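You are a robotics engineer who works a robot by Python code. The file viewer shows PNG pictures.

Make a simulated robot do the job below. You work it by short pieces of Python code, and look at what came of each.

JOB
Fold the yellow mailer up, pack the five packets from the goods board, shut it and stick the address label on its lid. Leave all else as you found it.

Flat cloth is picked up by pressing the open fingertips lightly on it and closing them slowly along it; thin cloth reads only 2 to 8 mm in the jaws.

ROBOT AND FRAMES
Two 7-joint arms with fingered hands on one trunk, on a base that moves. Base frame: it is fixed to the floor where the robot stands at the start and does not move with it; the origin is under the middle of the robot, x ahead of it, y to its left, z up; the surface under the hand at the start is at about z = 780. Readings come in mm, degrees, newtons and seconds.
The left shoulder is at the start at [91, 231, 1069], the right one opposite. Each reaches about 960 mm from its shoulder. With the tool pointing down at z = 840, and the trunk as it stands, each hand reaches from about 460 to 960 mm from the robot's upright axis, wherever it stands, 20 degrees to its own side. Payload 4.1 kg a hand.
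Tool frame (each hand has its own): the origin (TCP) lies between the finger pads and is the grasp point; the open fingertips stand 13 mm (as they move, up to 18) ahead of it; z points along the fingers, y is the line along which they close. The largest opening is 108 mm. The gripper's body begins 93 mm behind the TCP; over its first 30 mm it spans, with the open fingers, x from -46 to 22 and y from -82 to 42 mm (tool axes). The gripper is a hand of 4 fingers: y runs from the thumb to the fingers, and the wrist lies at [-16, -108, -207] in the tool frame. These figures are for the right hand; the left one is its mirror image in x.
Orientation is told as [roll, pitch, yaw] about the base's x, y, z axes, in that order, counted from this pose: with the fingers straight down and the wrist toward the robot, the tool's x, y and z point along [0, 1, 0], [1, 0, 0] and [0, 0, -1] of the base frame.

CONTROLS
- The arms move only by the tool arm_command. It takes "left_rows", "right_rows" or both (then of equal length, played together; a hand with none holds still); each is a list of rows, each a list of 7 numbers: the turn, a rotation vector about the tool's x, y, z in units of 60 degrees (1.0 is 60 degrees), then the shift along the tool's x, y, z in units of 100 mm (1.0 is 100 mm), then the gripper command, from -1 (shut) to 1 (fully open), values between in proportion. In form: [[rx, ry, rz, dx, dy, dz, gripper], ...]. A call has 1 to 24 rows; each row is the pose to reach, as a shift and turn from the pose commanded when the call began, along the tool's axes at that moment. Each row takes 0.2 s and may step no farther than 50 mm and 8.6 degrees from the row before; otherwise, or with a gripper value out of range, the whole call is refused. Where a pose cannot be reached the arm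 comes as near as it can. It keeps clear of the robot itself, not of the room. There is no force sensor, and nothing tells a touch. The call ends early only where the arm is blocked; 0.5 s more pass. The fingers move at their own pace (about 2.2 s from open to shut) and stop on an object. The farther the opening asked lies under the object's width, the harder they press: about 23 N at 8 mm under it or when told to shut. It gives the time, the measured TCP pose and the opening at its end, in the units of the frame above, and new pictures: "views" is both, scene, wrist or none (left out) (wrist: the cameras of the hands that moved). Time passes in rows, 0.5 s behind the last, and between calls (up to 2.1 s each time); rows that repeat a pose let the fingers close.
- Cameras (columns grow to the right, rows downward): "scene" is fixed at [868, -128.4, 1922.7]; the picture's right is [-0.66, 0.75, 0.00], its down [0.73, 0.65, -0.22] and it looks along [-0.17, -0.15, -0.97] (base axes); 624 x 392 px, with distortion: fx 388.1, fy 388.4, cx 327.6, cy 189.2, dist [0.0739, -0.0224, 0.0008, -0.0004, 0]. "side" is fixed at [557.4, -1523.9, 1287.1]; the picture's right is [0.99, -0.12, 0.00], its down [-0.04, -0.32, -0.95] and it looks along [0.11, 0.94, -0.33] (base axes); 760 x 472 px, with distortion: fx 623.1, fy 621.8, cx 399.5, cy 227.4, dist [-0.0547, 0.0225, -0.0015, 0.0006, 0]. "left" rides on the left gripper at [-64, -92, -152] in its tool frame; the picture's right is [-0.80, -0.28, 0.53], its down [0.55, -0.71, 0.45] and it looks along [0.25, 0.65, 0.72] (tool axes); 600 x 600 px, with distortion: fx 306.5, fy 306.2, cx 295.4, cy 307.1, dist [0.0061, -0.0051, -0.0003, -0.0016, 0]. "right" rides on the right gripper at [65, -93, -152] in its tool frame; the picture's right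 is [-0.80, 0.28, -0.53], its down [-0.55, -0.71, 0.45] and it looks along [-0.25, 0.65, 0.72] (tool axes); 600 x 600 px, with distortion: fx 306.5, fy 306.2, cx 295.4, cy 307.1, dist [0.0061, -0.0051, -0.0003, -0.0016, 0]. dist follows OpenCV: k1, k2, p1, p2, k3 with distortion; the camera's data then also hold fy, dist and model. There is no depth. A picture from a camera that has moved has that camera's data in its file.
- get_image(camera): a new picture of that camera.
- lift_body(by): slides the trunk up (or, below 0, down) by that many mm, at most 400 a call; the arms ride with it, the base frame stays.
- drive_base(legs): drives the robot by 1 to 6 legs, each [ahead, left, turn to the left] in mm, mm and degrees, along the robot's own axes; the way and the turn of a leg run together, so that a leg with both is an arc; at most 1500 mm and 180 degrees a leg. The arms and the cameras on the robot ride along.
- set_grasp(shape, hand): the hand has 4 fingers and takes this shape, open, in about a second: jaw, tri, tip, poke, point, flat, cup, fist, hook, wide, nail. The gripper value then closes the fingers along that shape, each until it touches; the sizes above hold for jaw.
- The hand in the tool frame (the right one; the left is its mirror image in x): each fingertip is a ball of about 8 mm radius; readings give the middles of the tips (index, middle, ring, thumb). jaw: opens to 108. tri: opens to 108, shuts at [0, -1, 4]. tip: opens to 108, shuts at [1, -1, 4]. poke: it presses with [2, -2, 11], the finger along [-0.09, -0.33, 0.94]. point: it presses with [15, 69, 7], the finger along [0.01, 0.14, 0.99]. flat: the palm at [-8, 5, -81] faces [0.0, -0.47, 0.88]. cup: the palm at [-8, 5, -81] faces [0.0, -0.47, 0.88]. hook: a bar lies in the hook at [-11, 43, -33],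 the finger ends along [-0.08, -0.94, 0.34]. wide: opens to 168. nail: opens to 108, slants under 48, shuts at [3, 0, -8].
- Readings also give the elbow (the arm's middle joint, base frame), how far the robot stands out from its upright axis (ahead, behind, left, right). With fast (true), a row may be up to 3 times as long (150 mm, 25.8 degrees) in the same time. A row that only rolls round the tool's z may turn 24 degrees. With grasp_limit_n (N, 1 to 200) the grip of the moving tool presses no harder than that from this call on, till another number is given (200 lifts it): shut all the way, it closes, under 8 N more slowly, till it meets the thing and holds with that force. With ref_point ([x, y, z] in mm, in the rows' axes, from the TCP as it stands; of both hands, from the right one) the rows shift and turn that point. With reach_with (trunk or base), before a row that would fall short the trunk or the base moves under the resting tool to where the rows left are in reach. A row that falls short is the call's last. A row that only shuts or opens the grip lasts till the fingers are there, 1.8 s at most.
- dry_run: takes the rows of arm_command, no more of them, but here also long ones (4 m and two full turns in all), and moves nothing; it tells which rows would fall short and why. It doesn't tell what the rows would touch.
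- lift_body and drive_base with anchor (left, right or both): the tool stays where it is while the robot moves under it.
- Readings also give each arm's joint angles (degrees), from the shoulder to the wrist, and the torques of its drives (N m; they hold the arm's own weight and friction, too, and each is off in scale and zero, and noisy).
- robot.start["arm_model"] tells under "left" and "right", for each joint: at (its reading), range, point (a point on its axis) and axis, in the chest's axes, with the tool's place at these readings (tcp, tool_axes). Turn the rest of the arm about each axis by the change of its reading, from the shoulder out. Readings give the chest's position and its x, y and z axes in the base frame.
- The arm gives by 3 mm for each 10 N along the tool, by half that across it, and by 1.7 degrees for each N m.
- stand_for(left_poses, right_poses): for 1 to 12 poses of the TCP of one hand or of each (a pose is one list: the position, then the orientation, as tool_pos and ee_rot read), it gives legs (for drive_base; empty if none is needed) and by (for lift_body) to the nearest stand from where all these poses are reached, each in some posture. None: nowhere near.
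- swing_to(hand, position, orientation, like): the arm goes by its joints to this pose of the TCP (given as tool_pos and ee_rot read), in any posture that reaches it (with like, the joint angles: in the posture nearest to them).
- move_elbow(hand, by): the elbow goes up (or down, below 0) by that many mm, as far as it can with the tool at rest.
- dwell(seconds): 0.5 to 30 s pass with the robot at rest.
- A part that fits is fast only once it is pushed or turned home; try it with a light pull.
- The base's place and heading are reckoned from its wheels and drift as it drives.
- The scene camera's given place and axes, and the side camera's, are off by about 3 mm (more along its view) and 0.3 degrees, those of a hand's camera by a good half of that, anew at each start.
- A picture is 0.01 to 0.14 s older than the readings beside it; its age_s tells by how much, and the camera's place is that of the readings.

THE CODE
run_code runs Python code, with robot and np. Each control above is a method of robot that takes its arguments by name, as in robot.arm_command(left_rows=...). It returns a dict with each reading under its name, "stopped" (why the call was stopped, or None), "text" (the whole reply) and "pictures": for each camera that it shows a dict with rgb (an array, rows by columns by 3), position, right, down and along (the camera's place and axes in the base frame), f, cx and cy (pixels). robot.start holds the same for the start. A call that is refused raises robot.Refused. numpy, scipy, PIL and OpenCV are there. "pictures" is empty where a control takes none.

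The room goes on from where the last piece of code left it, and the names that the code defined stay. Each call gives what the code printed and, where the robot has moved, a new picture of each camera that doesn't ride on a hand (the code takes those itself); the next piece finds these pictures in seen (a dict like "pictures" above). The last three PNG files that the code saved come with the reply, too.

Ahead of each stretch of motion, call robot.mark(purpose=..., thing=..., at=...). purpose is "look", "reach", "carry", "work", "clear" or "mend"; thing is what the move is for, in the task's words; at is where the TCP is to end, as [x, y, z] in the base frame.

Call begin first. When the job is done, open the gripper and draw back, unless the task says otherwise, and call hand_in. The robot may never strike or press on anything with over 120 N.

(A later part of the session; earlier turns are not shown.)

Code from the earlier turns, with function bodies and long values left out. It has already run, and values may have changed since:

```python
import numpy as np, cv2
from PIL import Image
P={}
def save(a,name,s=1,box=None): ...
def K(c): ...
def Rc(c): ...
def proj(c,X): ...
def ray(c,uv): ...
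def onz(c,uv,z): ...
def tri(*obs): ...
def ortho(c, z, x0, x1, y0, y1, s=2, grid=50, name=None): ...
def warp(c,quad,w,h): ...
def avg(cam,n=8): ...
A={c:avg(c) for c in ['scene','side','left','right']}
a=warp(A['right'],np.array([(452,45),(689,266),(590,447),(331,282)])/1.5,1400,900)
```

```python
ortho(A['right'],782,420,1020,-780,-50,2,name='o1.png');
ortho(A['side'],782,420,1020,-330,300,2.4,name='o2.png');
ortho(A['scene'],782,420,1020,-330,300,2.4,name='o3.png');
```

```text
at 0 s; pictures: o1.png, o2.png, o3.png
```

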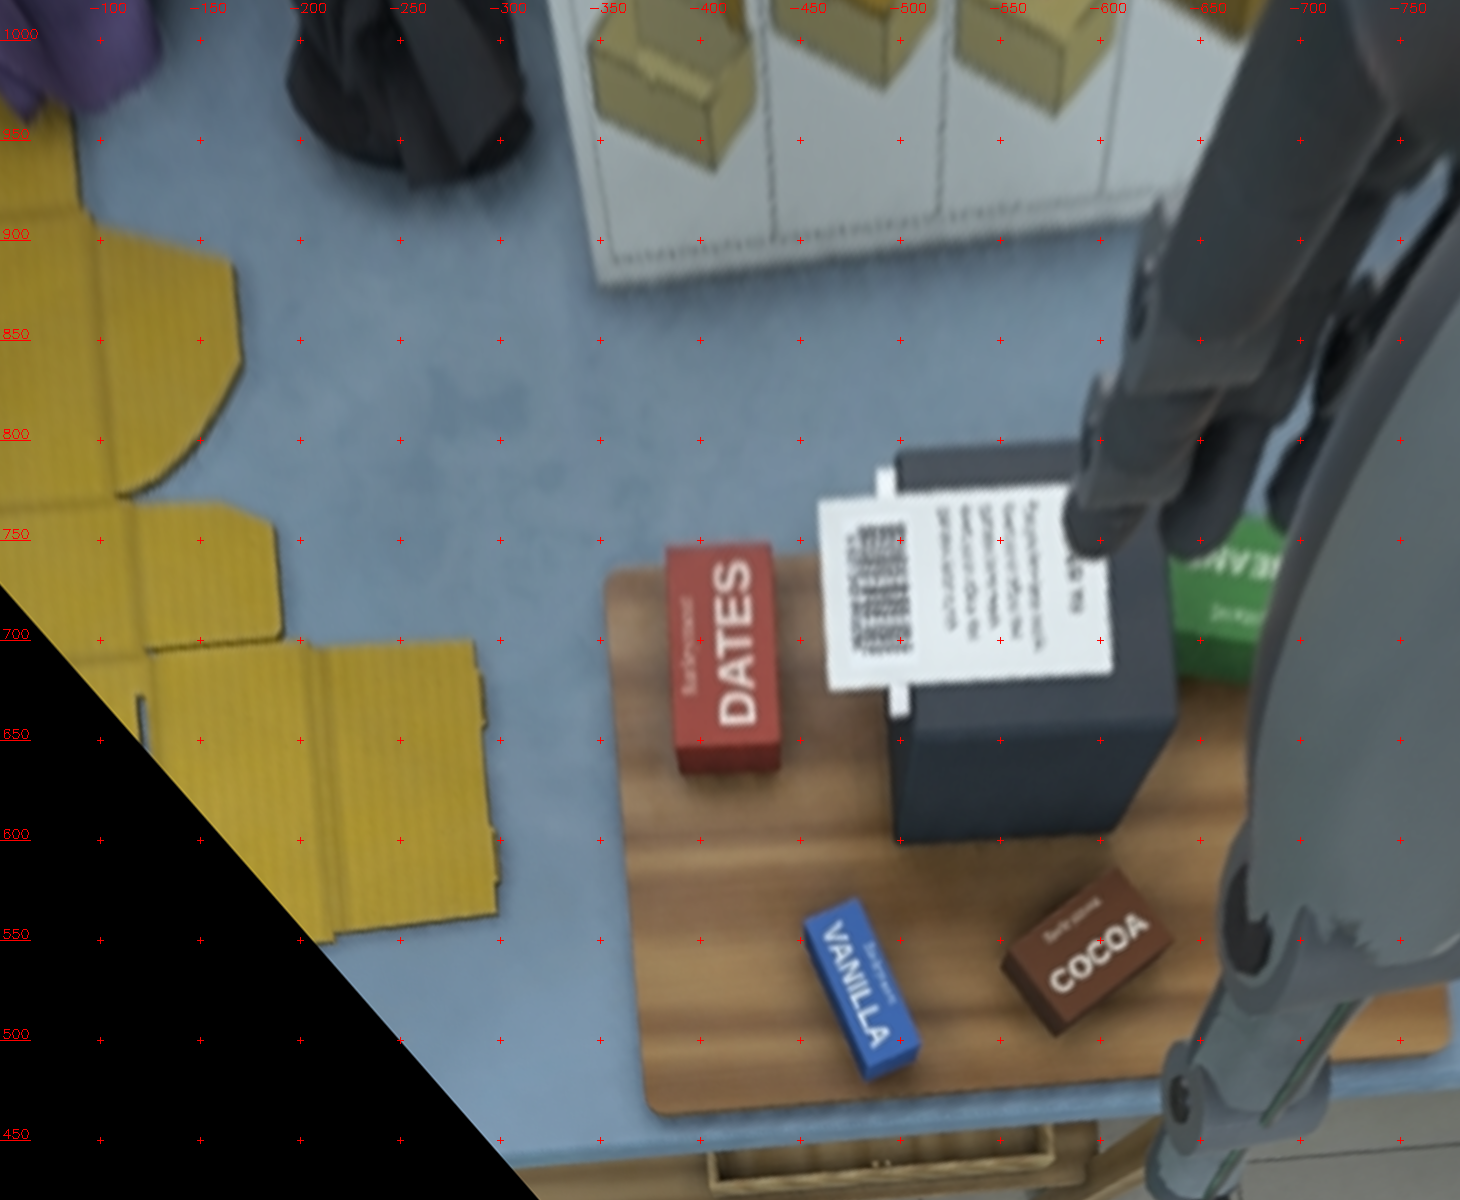

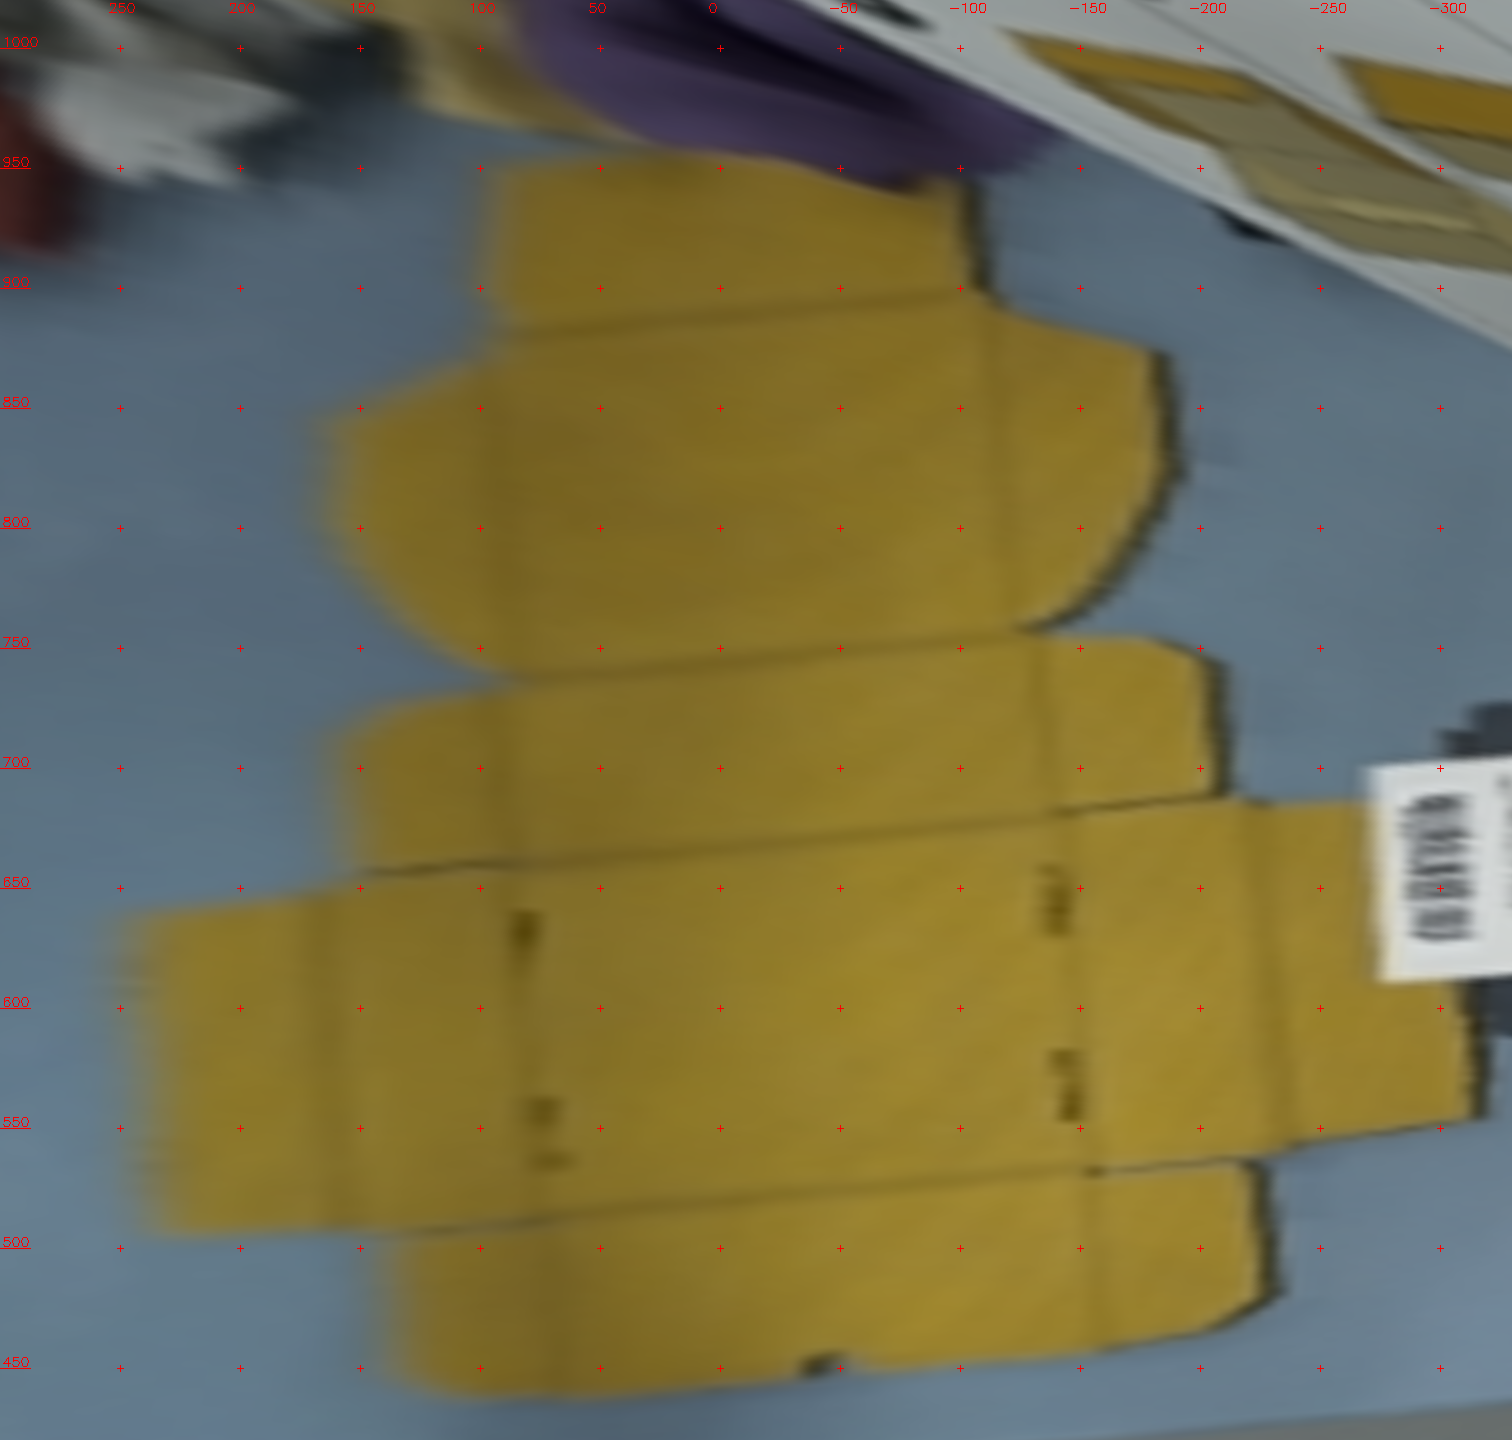

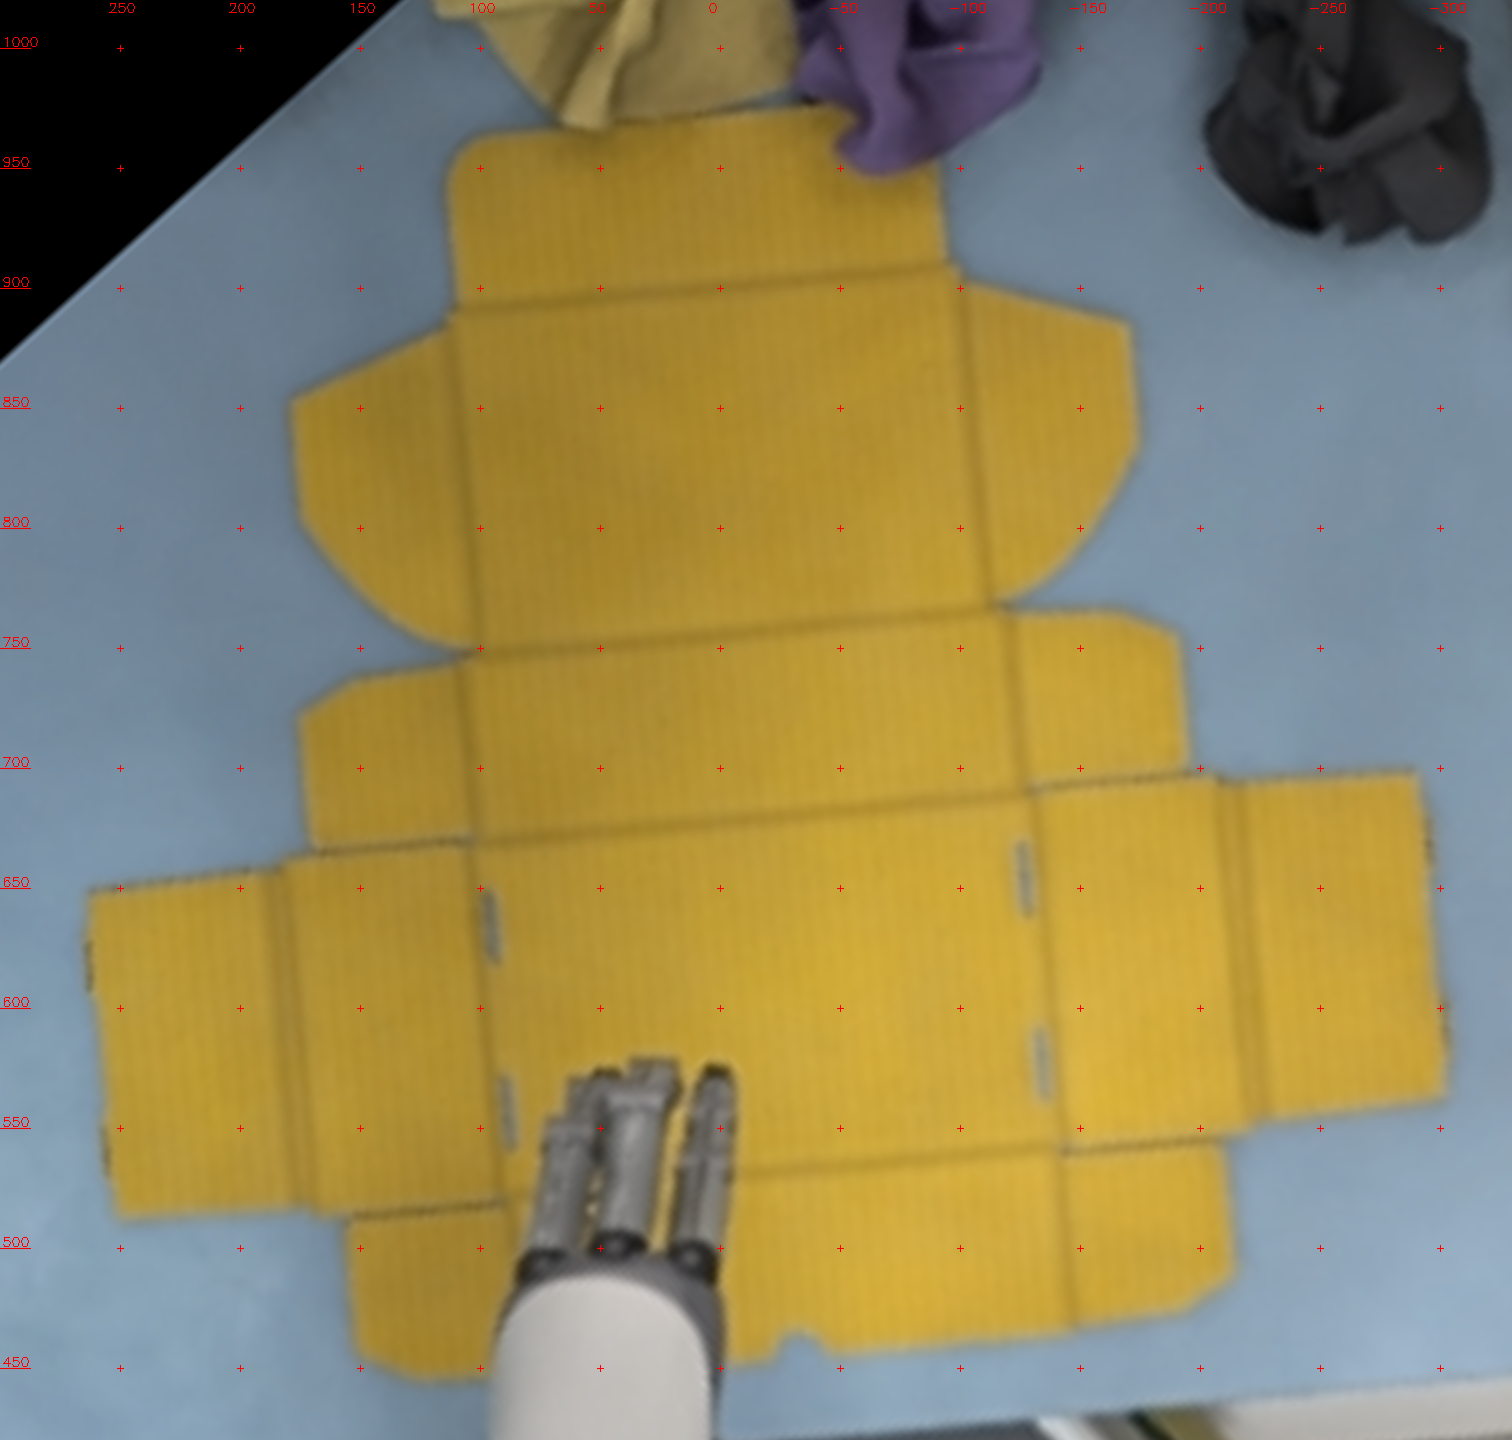

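```python
from scipy.spatial.transform import Rotation as Rot, Slerp
R0=np.array([[0,1,0],[1,0,0],[0,0,-1.]]).T
def rpy2R(r): return Rot.from_euler('xyz',r,degrees=True).as_matrix()@R0
def R2rpy(R): return Rot.from_matrix(R@R0.T).as_euler('xyz',degrees=True)
ST=robot.start
def pose(h,st=None):
    st=st or ST; return np.array(st[h+'_tool_pos'],float),rpy2R(st[h+'_ee_rot'])
def tips(h,st=None):
    st=st or ST; p,R=pose(h,st); return np.array(st[h+'_fingertips'])@R.T+p
def crop(c,ctr,half,s,pts=None,lines=None,rad=8):
    if np.isscalar(half): half=(half,half)
    x0,y0=int(ctr[0]-half[0]),int(ctr[1]-half[1]); w,h=int(2*half[0]),int(2*half[1])
    M=np.array([[s,0,-x0*s],[0,s,-y0*s]],float)
    im=cv2.warpAffine(c['rgb'],M,(int(w*s),int(h*s)),flags=cv2.INTER_CUBIC)
    f=lambda X:(proj(c,X)-[x0,y0])*s
    if pts is not None:
        for X in pts:
            q=f(X); r=rad*c['f']/((X-c['position'])@c['along'])*s
            cv2.circle(im,tuple(int(round(a)) for a in q),int(r),(255,0,0),1,cv2.LINE_AA)
    if lines is not None:
        for L in lines:
            L=np.asarray(L,float); D=np.concatenate([np.linspace(L[i],L[i+1],8) for i in range(len(L)-1)])
            q=f(D)
            if (np.abs(q)<5e3).all(): cv2.polylines(im,[(q*16).astype(np.int32)],False,(255,0,0),1,cv2.LINE_AA,4)
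    return im,(x0,y0,s)
ims=[]
for cam in ['scene','side']:
    row=[]
    for h in ['left','right']:
        T=tips(h); q=proj(A[cam],T).mean(0)
        im,o=crop(A[cam],q,50,7,T); row.append(im); print(cam,h,o,proj(A[cam],T).round(1).tolist())
    ims.append(np.hstack(row))
Image.fromarray(np.vstack(ims)).save('a.png')
row=[]
for h in ['left','right']:
    im,o=crop(A[h],(300,400),150,2.6,tips(h)); row.append(im)
Image.fromarray(np.hstack(row)).save('b.png')
```

```text
scene left (395, 174, 7) [[431.3, 229.5], [437.5, 235.1], [443.9, 240.0], [469.2, 195.2]]
scene right (265, -3, 7) [[312.6, 59.3], [306.5, 54.8], [301.0, 49.3], [340.2, 21.6]]
side left (288, 81, 7) [[351.7, 132.8], [351.7, 131.6], [351.5, 128.4], [300.8, 131.8]]
side right (217, 118, 7) [[287.4, 166.1], [287.2, 169.0], [286.3, 169.5], [209.8, 169.1]]
at 0 s; pictures: a.png, b.png
```

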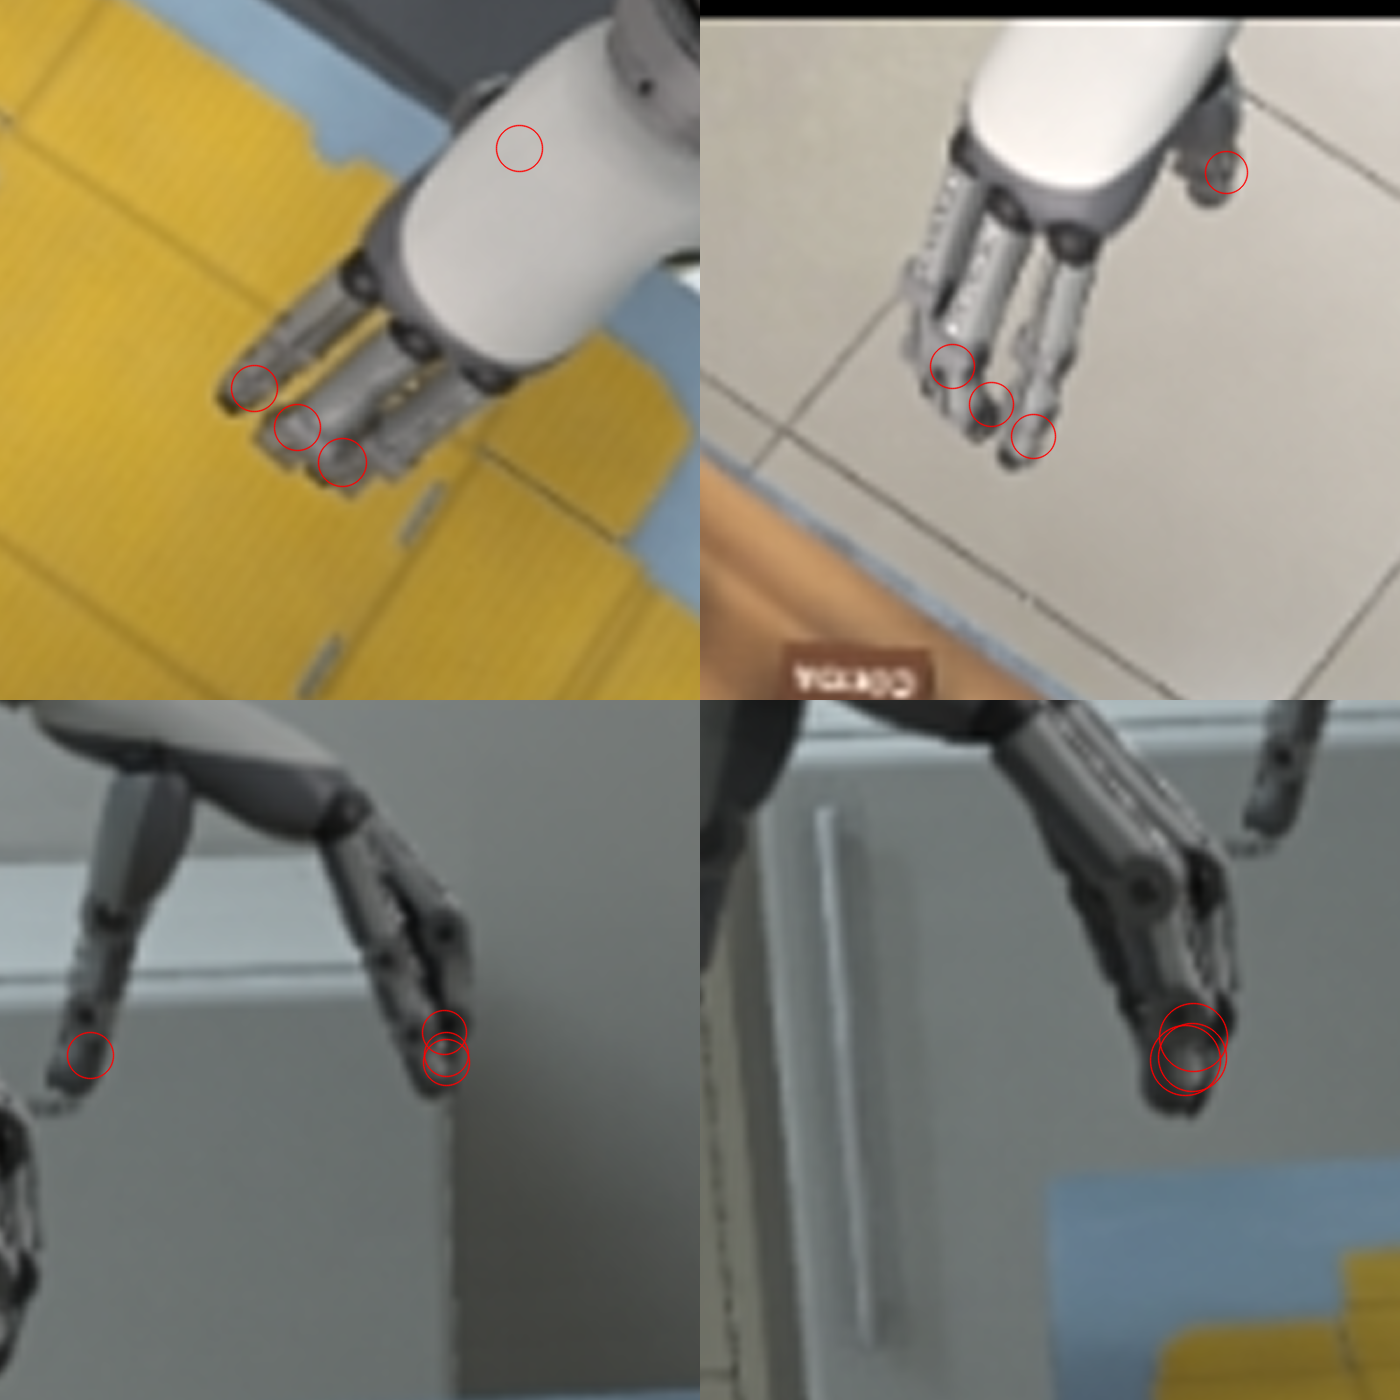

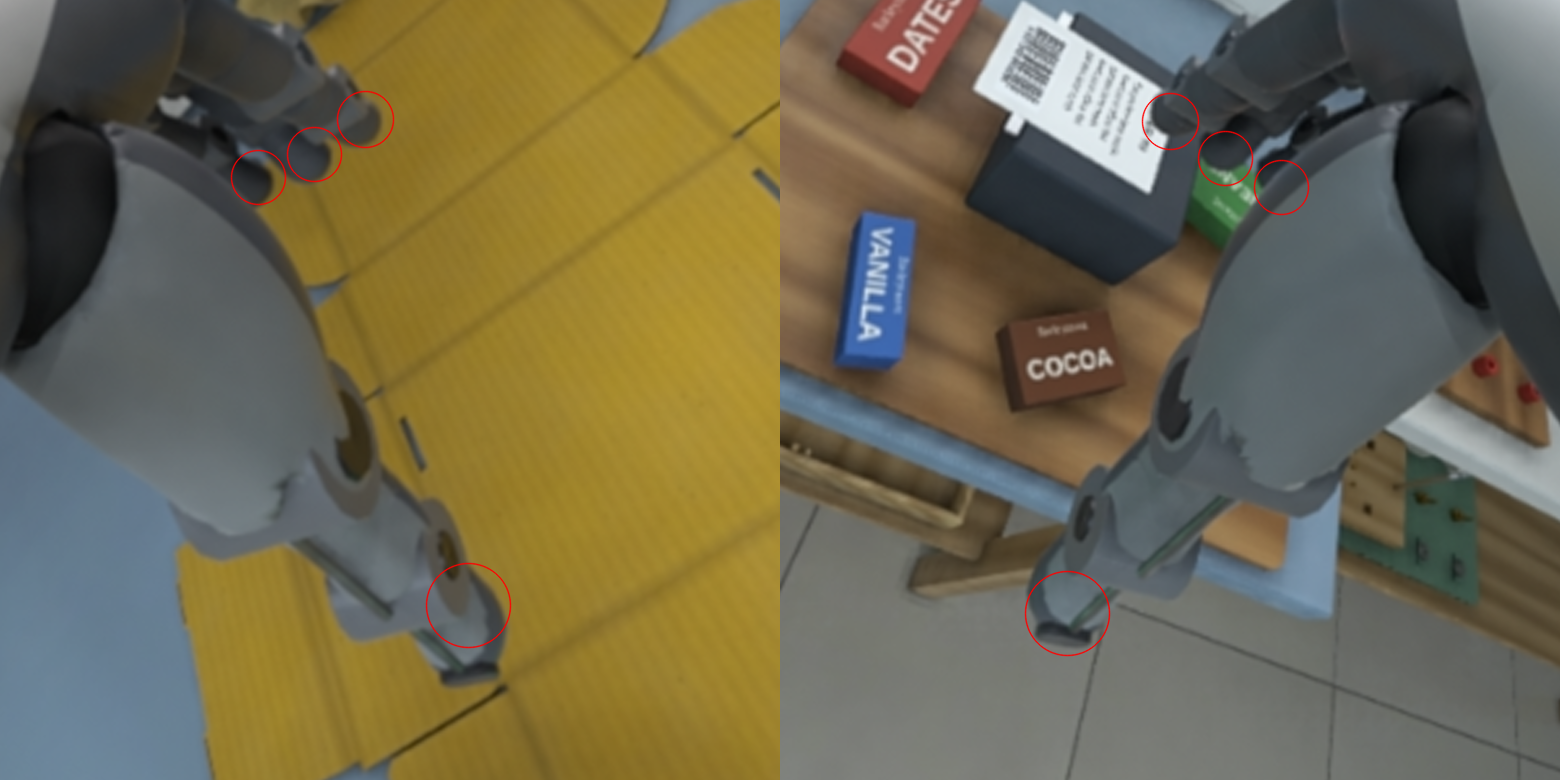

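```python
from scipy.optimize import least_squares
def o2p(cam,q,r):
    if cam=='right': X=[1020-r/2,-50-q/2,782]
    else: X=[1020-r/2.4,300-q/2.4,782]
    return proj(A[cam],np.array(X))
OB={
'sRb_t':dict(left=(1012,852),scene=(1022,842),right=(141,696),side=(1052,866)),
'sRb_b':dict(left=(1017,926),scene=(1028,917),side=(1059,936)),
'sRf_t':dict(left=(1028,1041),scene=(1040,1027),side=(1064,1050)),
'sRf_b':dict(left=(1034,1115),scene=(1046,1102),side=(1071,1122)),
'sLb_t':dict(left=(470,900),scene=(489,889),side=(524,911)),
'sLb_b':dict(left=(476,973),scene=(495,964)),
'iRb':dict(left=(1412,783),scene=(1417,772),right=(472,641)),
'iRf':dict(scene=(1447,1098),right=(497,913),side=(1473,1117)),
'dR1':dict(left=(1120,328),scene=(1129,322),right=(232,263),side=(1151,351)),
'dR2':dict(left=(1131,447),scene=(1140,445),right=(242,363)),
'iLb':dict(left=(62,903),scene=(88,890)),
'iLf':dict(left=(91,1232),scene=(118,1218),side=(150,1236)),
'fRb':dict(left=(1017,800),scene=(1028,790),right=(146,651),side=(1052,814)),
'fRf':dict(left=(1049,1166),scene=(1060,1152),side=(1085,1171)),
'fLf':dict(left=(490,1216),scene=(505,1203)),
'fLb':dict(left=(457,849),scene=(472,838)),
'oRb':dict(left=(1210,786),scene=(1217,774),right=(309,641)),
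}
def corr(c,d):
    c=dict(c); R=Rc(c); dR=Rot.from_rotvec(np.radians(d[3:])).as_matrix()
    c['position']=c['position']+R.T@np.array(d[:3]); R2=dR@R
    c['right'],c['down'],c['along']=R2; return c
cams=['scene','side','left','right']; names=list(OB)
FT=[('scene',tips('left')[0],(-2.3,1.2)),('scene',tips('right')[0],(-2.2,1.7)),('scene',tips('right')[3],(-2.5,1.8)),
    ('side',tips('left')[3],(-2.5,2.4)),('side',tips('left')[0],(-2.0,2.0)),('side',tips('right')[1],(-1.9,3.0))]
def res(x):
    C={k:corr(A[k],x[6*i:6*i+6]) for i,k in enumerate(cams)}; z=x[24]; r=[]
    for j,n in enumerate(names):
        X=np.array([x[25+2*j],x[26+2*j],z])
        for k,(q,rr) in OB[n].items(): r+=list((proj(C[k],X)-o2p(k,q,rr))/0.4)
    for k,X,o in FT: r+=list((proj(C[k],X)-proj(A[k],X)-o)/0.8)
    for i,k in enumerate(cams):
        s=1 if i<2 else 0.55
        r+=list(x[6*i:6*i+3]/(np.array([3,3,5])*s))+list(x[6*i+3:6*i+6]/(0.3*s))
    r.append((z-783)/5)
    return np.array(r)
x0=np.r_[np.zeros(24),782,np.concatenate([onz(A['scene'],o2p('scene',*OB[n]['scene']),782)[:2] for n in names])]
s=least_squares(res,x0); x=s.x
np.set_printoptions(suppress=True,precision=2,linewidth=170)
print(np.sqrt((s.fun**2).mean()),x[:24].reshape(4,6),x[24]); cov=np.linalg.inv(s.jac.T@s.jac); print(np.sqrt(np.diag(cov))[24:29])
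PT={n:x[25+2*j:27+2*j] for j,n in enumerate(names)}
CC={k:x[6*i:6*i+6] for i,k in enumerate(cams)}
ctr=(PT['fRb']+PT['fRf']+PT['fLf']+PT['fLb'])/4; d=PT['iLb']+PT['iLf']-PT['iRb']-PT['iRf']; yaw=np.degrees(np.arctan2(-d[0],d[1]))
print(ctr,yaw); Rz=Rot.from_euler('z',yaw,degrees=True).as_matrix()[:2,:2]
for n in names: print(n,Rz.T@(PT[n]-ctr))
```

```text
0.5247379625406352 [[ 1.26 -1.71 -2.99 -0.01 -0.2  -0.14]
 [ 0.67 -2.37  0.58 -0.14 -0.13 -0.09]
 [ 1.54 -1.03  3.49 -0.05 -0.12 -0.04]
 [-0.45  2.33 -2.61  0.07  0.05  0.2 ]] 783.2888738797932
[1.24 1.   1.18 0.99 1.18]
[601.21 -16.1 ] 4.986623293893363
sRb_t [  54.23 -111.78]
sRb_b [  23.79 -111.39]
sRf_t [ -23.77 -111.69]
sRf_b [ -54.39 -111.44]
sLb_t [ 54.52 112.08]
sLb_b [ 24.05 112.29]
iRb [  67.99 -278.44]
iRf [ -67.73 -278.78]
dR1 [ 265.34 -175.26]
dR2 [ 215.56 -175.62]
iLb [ 68.25 279.36]
iLf [-67.98 279.48]
fRb [  75.78 -116.07]
fRf [ -75.83 -115.71]
fLf [-75.99 115.79]
fLb [ 76.04 116.  ]
oRb [  74.77 -196.32]
at 0 s; pictures: none, as the robot has not moved
```

```python
def cam(name,n=1):
    c=avg(name,n) if n>1 else robot.get_image(camera=name)['pictures'][name]
    return corr(c,CC[name])
C0={k:corr(A[k],CC[k]) for k in cams}
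BX=dict(c=np.array([601.2,-16.1]),yaw=5.0,z=781.0)   # box frame; z = table
def Rzf(a): return Rot.from_euler('z',a,degrees=True).as_matrix()
def W(p,b=None):
    b=b or BX; return np.asarray(p,float)@Rzf(b['yaw']).T+np.r_[b['c'],b['z']]
def Bf(p,b=None):
    b=b or BX; return (np.asarray(p,float)-np.r_[b['c'],b['z']])@Rzf(b['yaw'])
def orthoB(c,w,u0,u1,v0,v1,s=2,grid=20,name=None,b=None):
    us=u1-np.arange(int((u1-u0)*s))/s; vs=v1-np.arange(int((v1-v0)*s))/s
    U,V=np.meshgrid(us,vs,indexing='ij')
    uv=proj(c,W(np.stack([U,V,np.full_like(U,w)],-1),b)).astype(np.float32)
    im=cv2.remap(c['rgb'],uv[...,0],uv[...,1],cv2.INTER_CUBIC)
    if grid:
        for x in range(int(np.ceil(u0/grid))*grid,int(u1),grid):
            r=int((u1-x)*s); cv2.putText(im,str(x),(2,r+4),0,0.42,(255,0,0),1)
            for y in range(int(np.ceil(v0/grid))*grid,int(v1),grid):
                cv2.drawMarker(im,(int((v1-y)*s),r),(255,0,0),cv2.MARKER_CROSS,5,1)
        for y in range(int(np.ceil(v0/grid))*grid,int(v1),grid):
            cv2.putText(im,str(y),(int((v1-y)*s)-14,12),0,0.42,(255,0,0),1)
    if name: Image.fromarray(im).save(name)
    return im
orthoB(C0['left'],2.3,-180,180,-300,20,4,name='a.png');
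orthoB(C0['left'],2.3,100,400,-200,120,4,name='b.png');
orthoB(C0['scene'],2.3,-220,420,-400,400,2,grid=40,name='c.png');
```

```text
at 0 s; pictures: a.png, b.png, c.png
```

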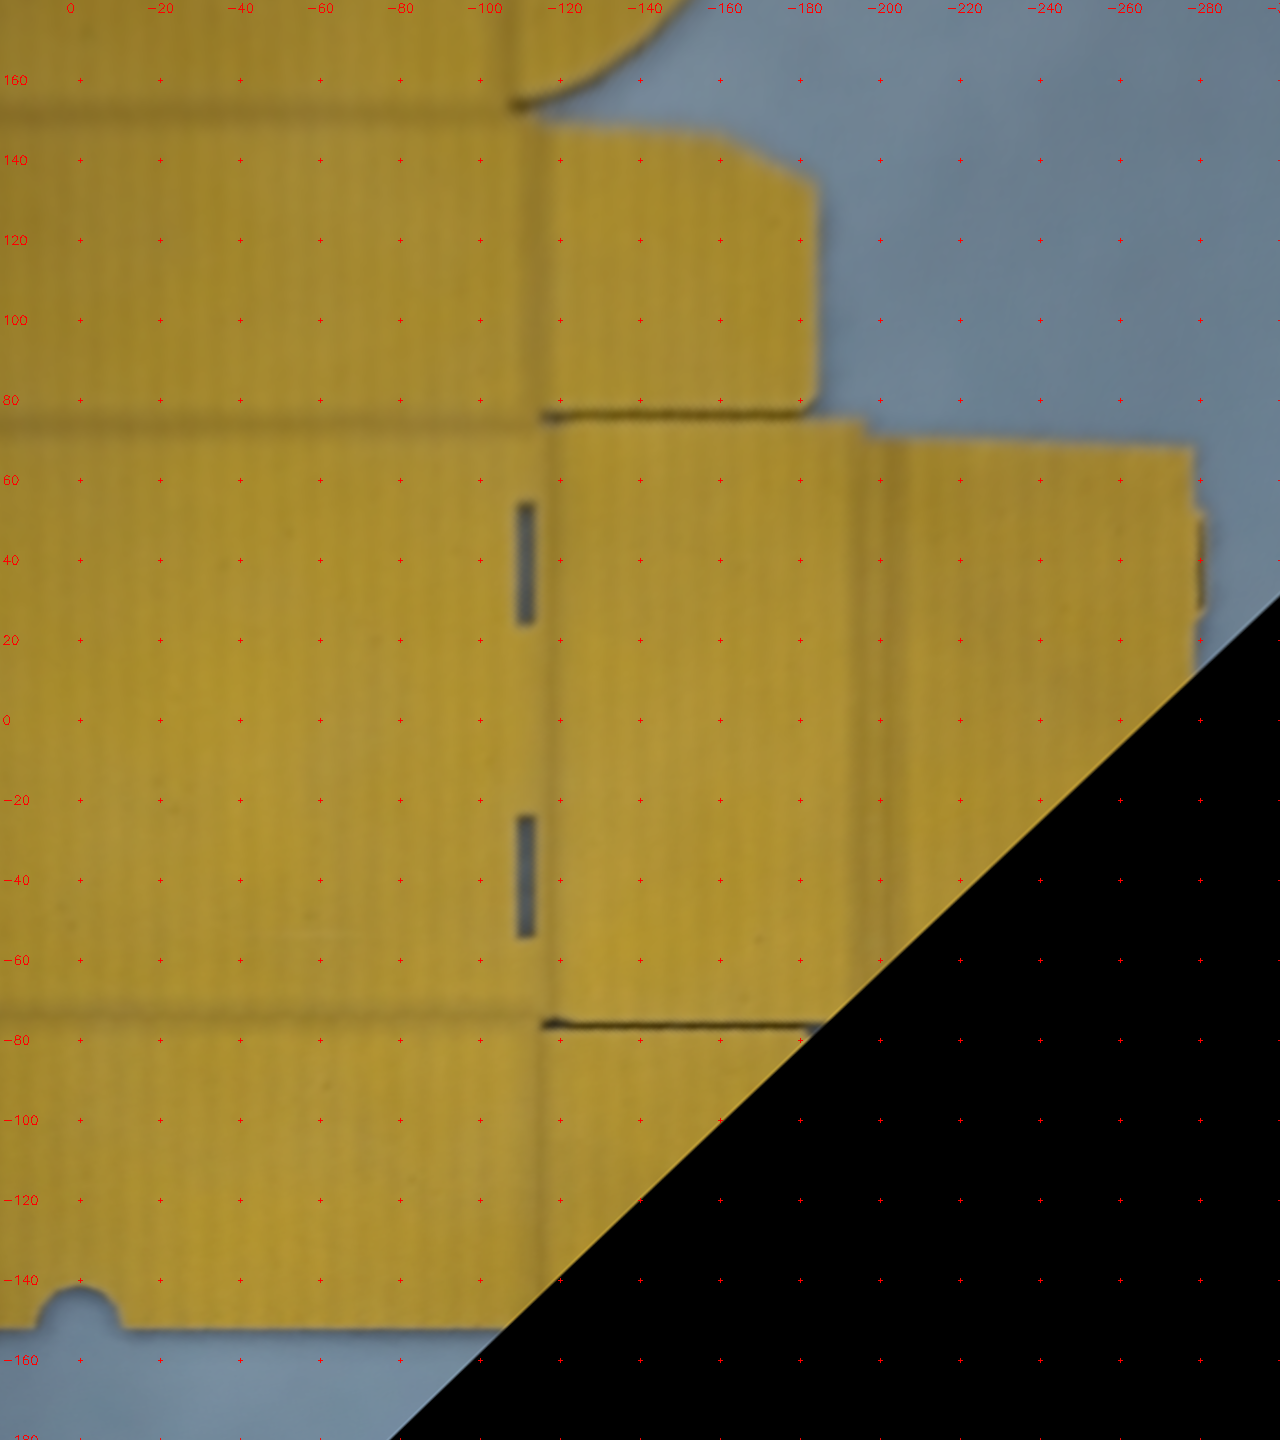

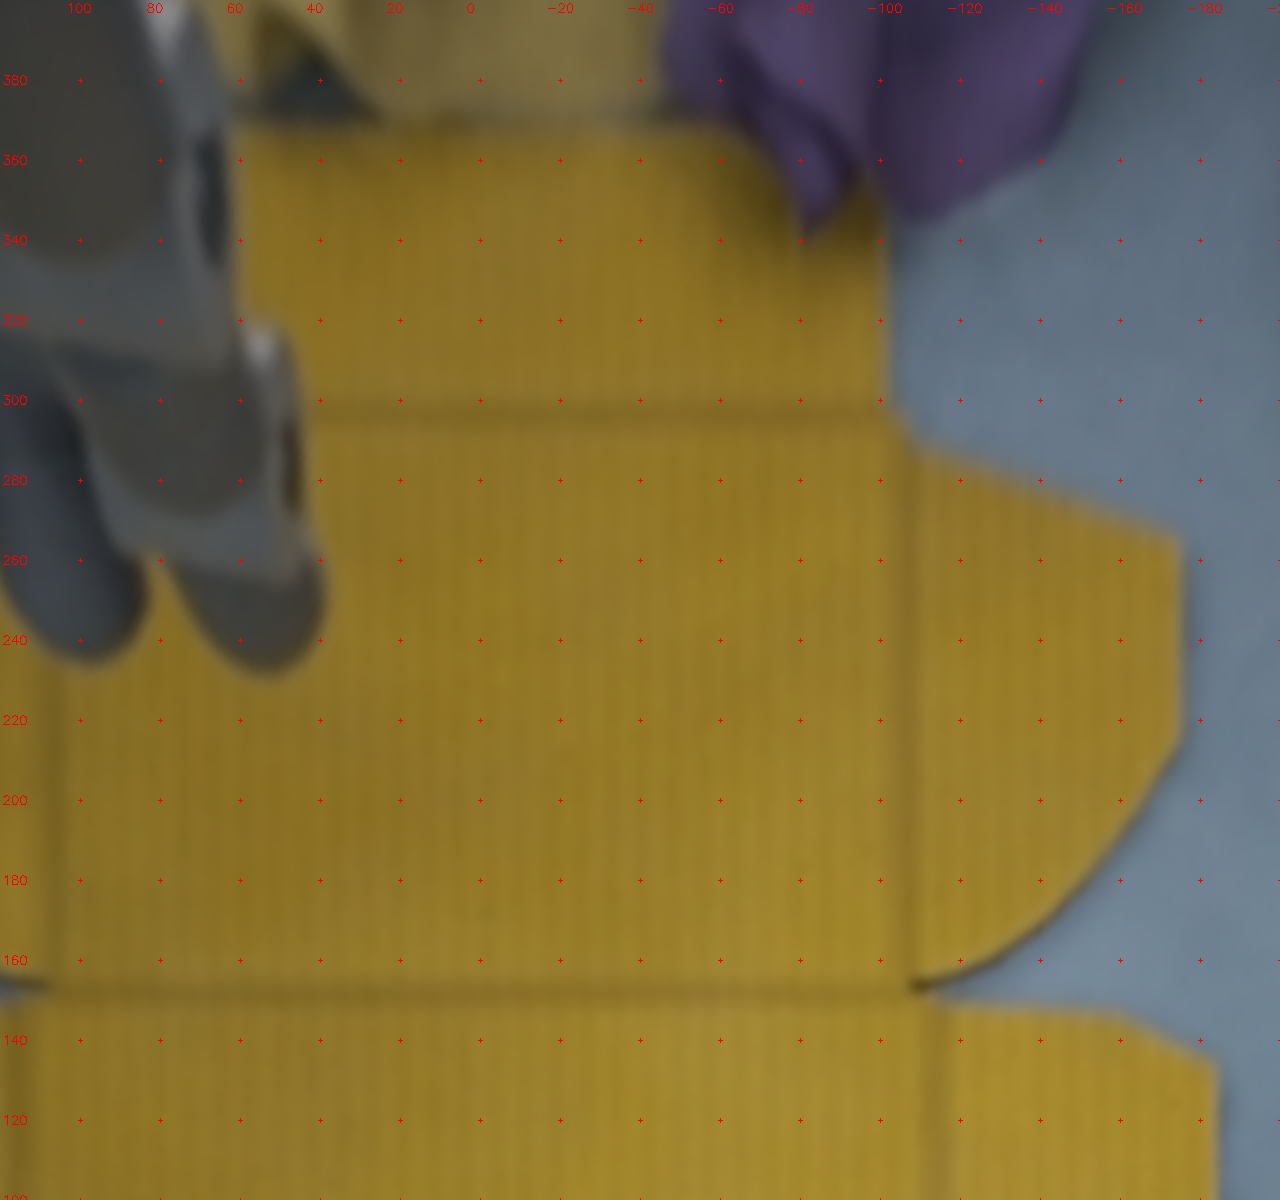

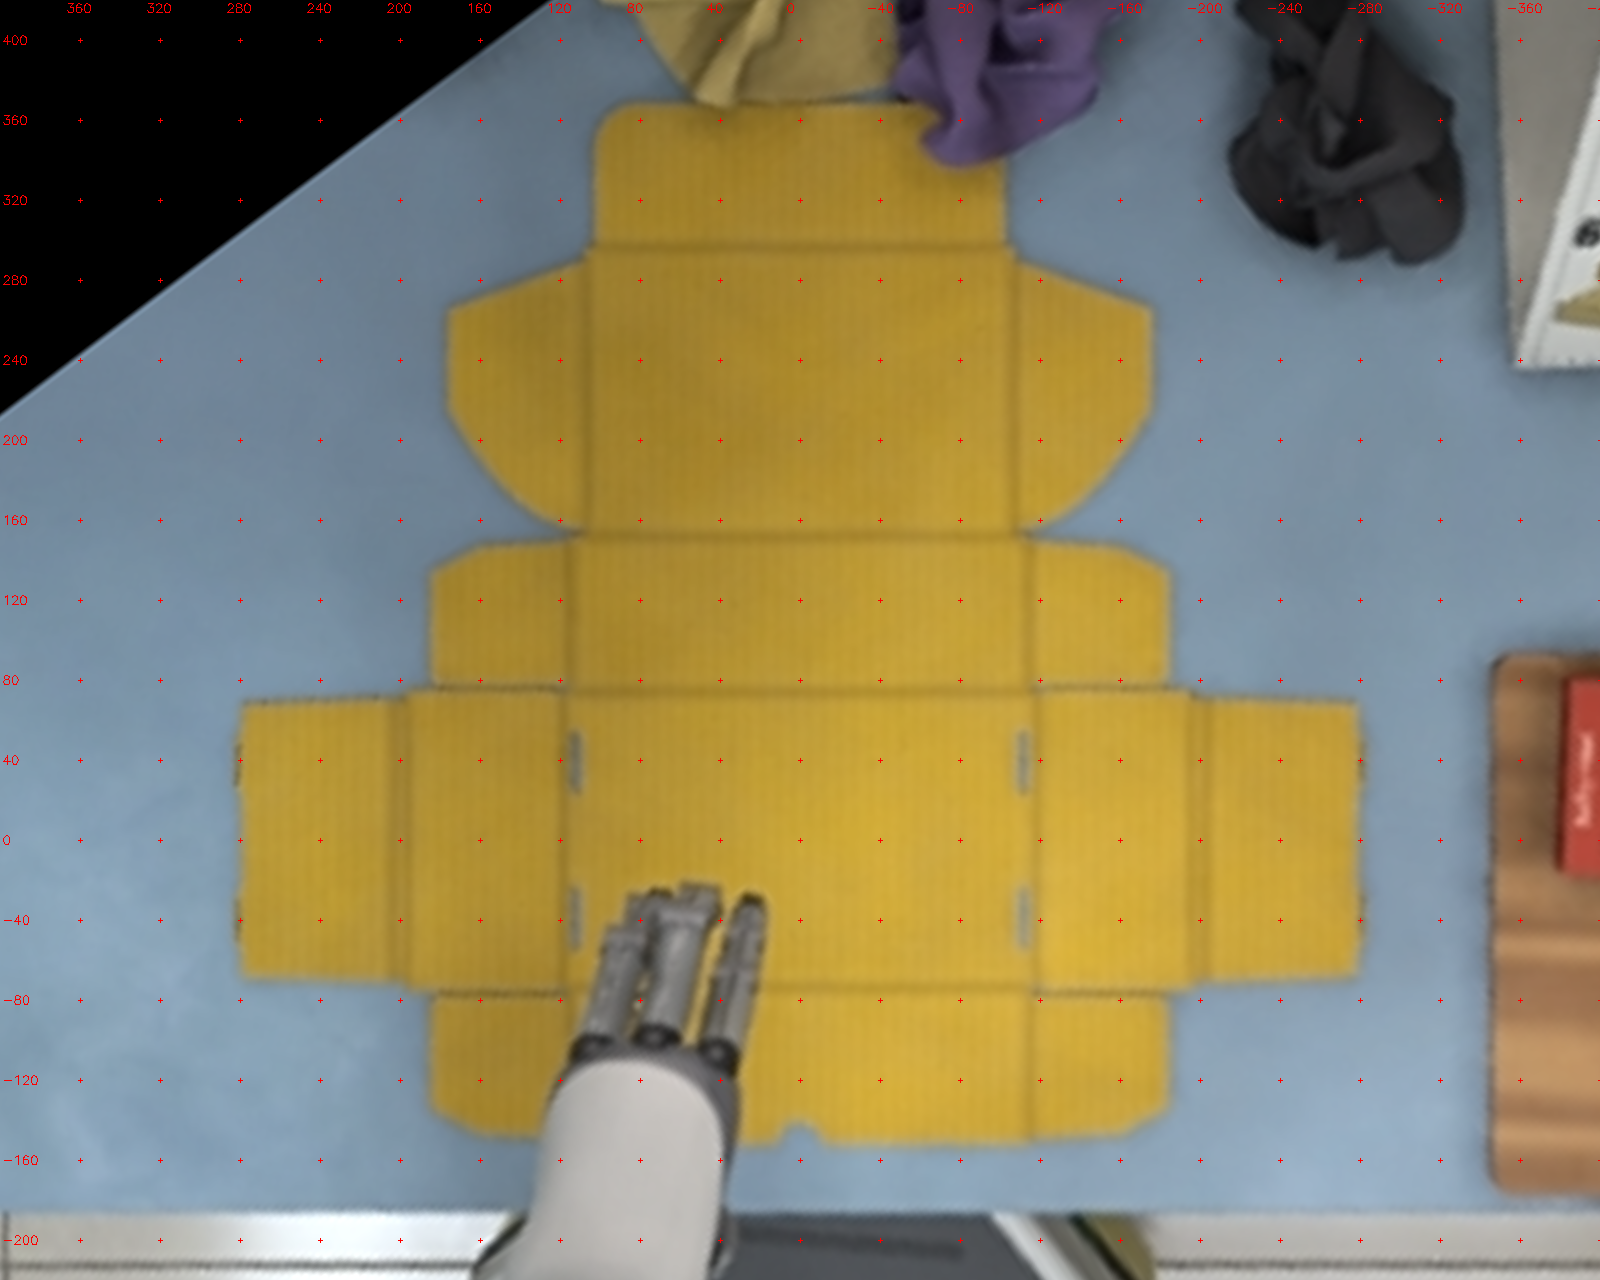

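```python
AM=robot.start['arm_model']
def chest(st=None):
    st=st or ST; return np.array(st['chest position'],float),np.array(st['chest axes'],float).T
def fk(h,q,st=None):
    m=AM[h]; R=np.eye(3); t=np.zeros(3); pts=[]; axs=[]
    for i in range(7):
        a=np.array(m['axis'][i]); a/=np.linalg.norm(a); p=np.array(m['point'][i])
        pts.append(R@p+t); axs.append(R@a)
        Ri=Rot.from_rotvec(a*np.radians(q[i]-m['at'][i])).as_matrix()
        t=R@(p-Ri@p)+t; R=R@Ri
    cp,cR=chest(st)
    return cR@(R@np.array(m['tcp'])+t)+cp, cR@R@np.array(m['tool_axes']).T, np.array(pts)@cR.T+cp, np.array(axs)@cR.T
def ik(h,p,R,q0,w=0.02):
    rg=np.array(AM[h]['range'],float); q0=np.clip(q0,rg[:,0]+.5,rg[:,1]-.5)
    def f(q):
        a,b,_,_=fk(h,q)
        lim=np.maximum(0,12-np.minimum(q-rg[:,0],rg[:,1]-q))
        return np.r_[a-p,3*np.degrees(Rot.from_matrix(b@R.T).as_rotvec()),w*(q-q0),0.06*lim]
    s=least_squares(f,q0,bounds=(rg[:,0],rg[:,1])); return s.x,np.linalg.norm(s.fun[:6])
CMD={h:pose(h) for h in ['left','right']}; GR={'left':1.0,'right':1.0}
def gv(w): return float(np.clip(2*w/108-1,-1,1))
def ori(yaw=0,pitch=0,roll=0):
    # in the box frame: yaw about up; pitch>0 lifts the fingers (wrist sinks back); roll>0 leans the wrist to the hand's right
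    return Rzf(BX['yaw']+yaw)@Rot.from_euler('x',roll,degrees=True).as_matrix()@Rot.from_euler('y',-pitch,degrees=True).as_matrix()@R0
def rowsfor(h,seq):
    p0,Rr=CMD[h]; out=[]
    for p,R,g in seq:
        out.append([float(a) for a in np.r_[np.degrees(Rot.from_matrix(Rr.T@R).as_rotvec())/60,Rr.T@(p-p0)/100,g]])
    return out
def path(h,keys,start=None,smooth=True):
    # keys: (p,R,g,step mm); returns the row poses
    p,R=(start or CMD[h])[:2]; g=start[2] if start else GR[h]
    Ps=[p];Rs=[R];Gs=[g];T=[0]
    for k in keys:
        p2,R2,g2,st=k[:4]; p2=np.asarray(p2,float); R2=R if R2 is None else R2; g2=g if g2 is None else g2
        ang=np.degrees(Rot.from_matrix(R.T@R2).magnitude())
        T.append(T[-1]+max(np.linalg.norm(p2-p)/st,ang/7.6,abs(g2-g)/0.2,k[4] if len(k)>4 else 1e-3)); Ps.append(p2);Rs.append(R2);Gs.append(g2);p,R,g=p2,R2,g2
    n=max(1,int(np.ceil(T[-1]-1e-6))); ts=np.linspace(0,T[-1],n+1)[1:]; ts[-1]=T[-1]
    sl=Slerp(T,Rot.from_matrix(np.array(Rs))); Ps=np.array(Ps)
    return [(np.array([np.interp(t,T,Ps[:,i]) for i in range(3)]),sl(t).as_matrix(),float(np.interp(t,T,Gs))) for t in ts]
def stretch(h,seq,n):
    if len(seq)==n: return seq
    S=[(CMD[h][0],CMD[h][1],GR[h])]+seq; T=np.arange(len(S)); sl=Slerp(T,Rot.from_matrix(np.array([s[1] for s in S]))); Ps=np.array([s[0] for s in S])
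    return [(np.array([np.interp(t,T,Ps[:,i]) for i in range(3)]),sl(t).as_matrix(),float(np.interp(t,T,[s[2] for s in S]))) for t in np.linspace(0,T[-1],n+1)[1:]]
LOG=[]
def report(hs=('left','right')):
    for h in hs:
        p,R=pose(h); print(h,'box',Bf(p).round(1),'err',((p-CMD[h][0])@Rzf(BX['yaw'])).round(1),'rot err',np.degrees(Rot.from_matrix(R@CMD[h][1].T).as_rotvec()).round(1),'w',ST[h+'_gripper_width'],'q',ST[h+'_joint angles'])
def go(left=None,right=None,sync=True,**kw):
    global ST
    S={h:s for h,s in (('left',left),('right',right)) if s}
    n=max(len(s) for s in S.values())
    for h in S: S[h]=stretch(h,S[h],n) if sync else S[h]+[S[h][-1]]*(n-len(S[h]))
    k=int(np.ceil(n/24)); m=int(np.ceil(n/k))
    for i in range(0,n,m):
        r=robot.arm_command(**{h+'_rows':rowsfor(h,S[h][i:i+m]) for h in S},**kw); ST=r; LOG.append(r)
        for h in S: e=S[h][i:i+m][-1]; CMD[h]=(e[0],e[1]); GR[h]=e[2]
        if r['stopped'] or 'short' in r['text']:
            print('STOPPED',r['stopped'],r['text']); report(); return False
    report(); return True
def dry(left=None,right=None):
    S={h:s for h,s in (('left',left),('right',right)) if s}
    n=min(24,max(len(s) for s in S.values()))
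    r=robot.dry_run(**{h+'_rows':rowsfor(h,stretch(h,S[h],n)) for h in S}); print(r['text'])
def ikpath(h,seq,show=4):
    q=np.array(ST[h+'_joint angles'],float); out=[]
    for i,(p,R,g) in enumerate(seq):
        q,e=ik(h,p,R,q); out.append(q)
        if i%show==0 or i==len(seq)-1 or e>1: print(i,q.round(0),'err %.1f'%e,'elbow',fk(h,q)[2][3].round(0))
    return out
for h in ['left','right']:
    a,b,pts,_=fk(h,ST[h+'_joint angles']); print(a,pose(h)[0],pts[3])
sL=path('left',[(W([0,30,15]),ori(-80),gv(70),45),(W([-55,55,15]),ori(-80),gv(70),45)])
dry(left=sL); ikpath('left',sL);
sR=path('right',[(W([-200,-60,120]),ori(20,30),gv(45),45),(W([-200,-50,15]),ori(20,30),gv(45),45)])
dry(right=sR); ikpath('right',sR);
```

```text
[ 558.26  -10.56 1020.56] [ 562.   -12.8 1017.9] [ 436.29  336.5  1199.96]
[ 430.12 -514.74 1055.26] [ 433.5 -517.1 1053.1] [   1.03 -470.68 1341.43]
left hand would fall short: row 9, 10, 11, 12 (row 9: joint 7 at its end (1 is at the shoulder); short by 19.0 mm and 6.0 degrees; another posture of the arm reaches the last pose; with reach_with the robot looks for a place from which the rows are in reach)
left fingertips at the last pose, as now bent (base frame): [[548.0, -26.0, 794.0], [567.0, -23.0, 794.0], [584.0, -18.0, 798.0], [532.0, 96.0, 795.0]]
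0 [ 100.   44.  -65.  102. -107.   88. -107.] err 0.0 elbow [ 439.  349. 1181.]
4 [  87.   48.  -66.  103. -106.   67. -138.] err 0.0 elbow [ 434.  401. 1107.]
8 [  90.   50.  -89.   98.  -90.   38. -172.] err 16.1 elbow [ 429.  407. 1121.]
9 [  98.   49. -102.   99.  -90.   27. -172.] err 32.1 elbow [ 431.  388. 1155.]
10 [ 103.   48. -112.  102.  -90.   19. -172.] err 36.2 elbow [ 428.  378. 1181.]
11 [ 104.   51. -114.  108.  -90.   18. -172.] err 27.4 elbow [ 417.  393. 1191.]
right hand would fall short: row 6, 7, 8, 9, 10, 11, 12, 13 (row 6: joint 2, 4, 7 at its end (1 is at the shoulder); short by 23.0 mm and 2.0 degrees; the last pose is in reach with the trunk moved by 100.0 mm; with reach_with the robot looks for a place from which the rows are in reach)
right fingertips at the last pose, as now bent (base frame): [[452.0, -51.0, 823.0], [461.0, -68.0, 824.0], [466.0, -85.0, 827.0], [362.0, -111.0, 764.0]]
0 [ 32. 143. -49. 117. -34.  32. 160.] err 0.0 elbow [ -11. -493. 1318.]
4 [ 22. 146. -41. 143. -34.  -3. 162.] err 0.0 elbow [  17. -472. 1344.]
5 [ 13. 146. -31. 144. -43.  -9. 172.] err 8.5 elbow [  51. -467. 1352.]
6 [  2. 144. -21. 144. -43. -13. 172.] err 23.0 elbow [  92. -471. 1349.]
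7 [-11. 145.  -9. 144. -44. -20. 172.] err 34.3 elbow [ 138. -466. 1345.]
8 [-24. 147.   1. 144. -46. -30. 172.] err 42.6 elbow [ 188. -456. 1335.]
9 [-40. 147.  14. 144. -44. -39. 164.] err 49.6 elbow [ 240. -462. 1299.]
10 [-66. 147.  31. 144. -41. -53. 147.] err 48.1 elbow [ 296. -482. 1216.]
11 [-66. 147.  30. 144. -39. -50. 146.] err 48.5 elbow [ 295. -483. 1216.]
12 [-66. 147.  28. 144. -37. -47. 145.] err 66.3 elbow [ 295. -484. 1216.]
at 0 s; pictures: scene, side
```

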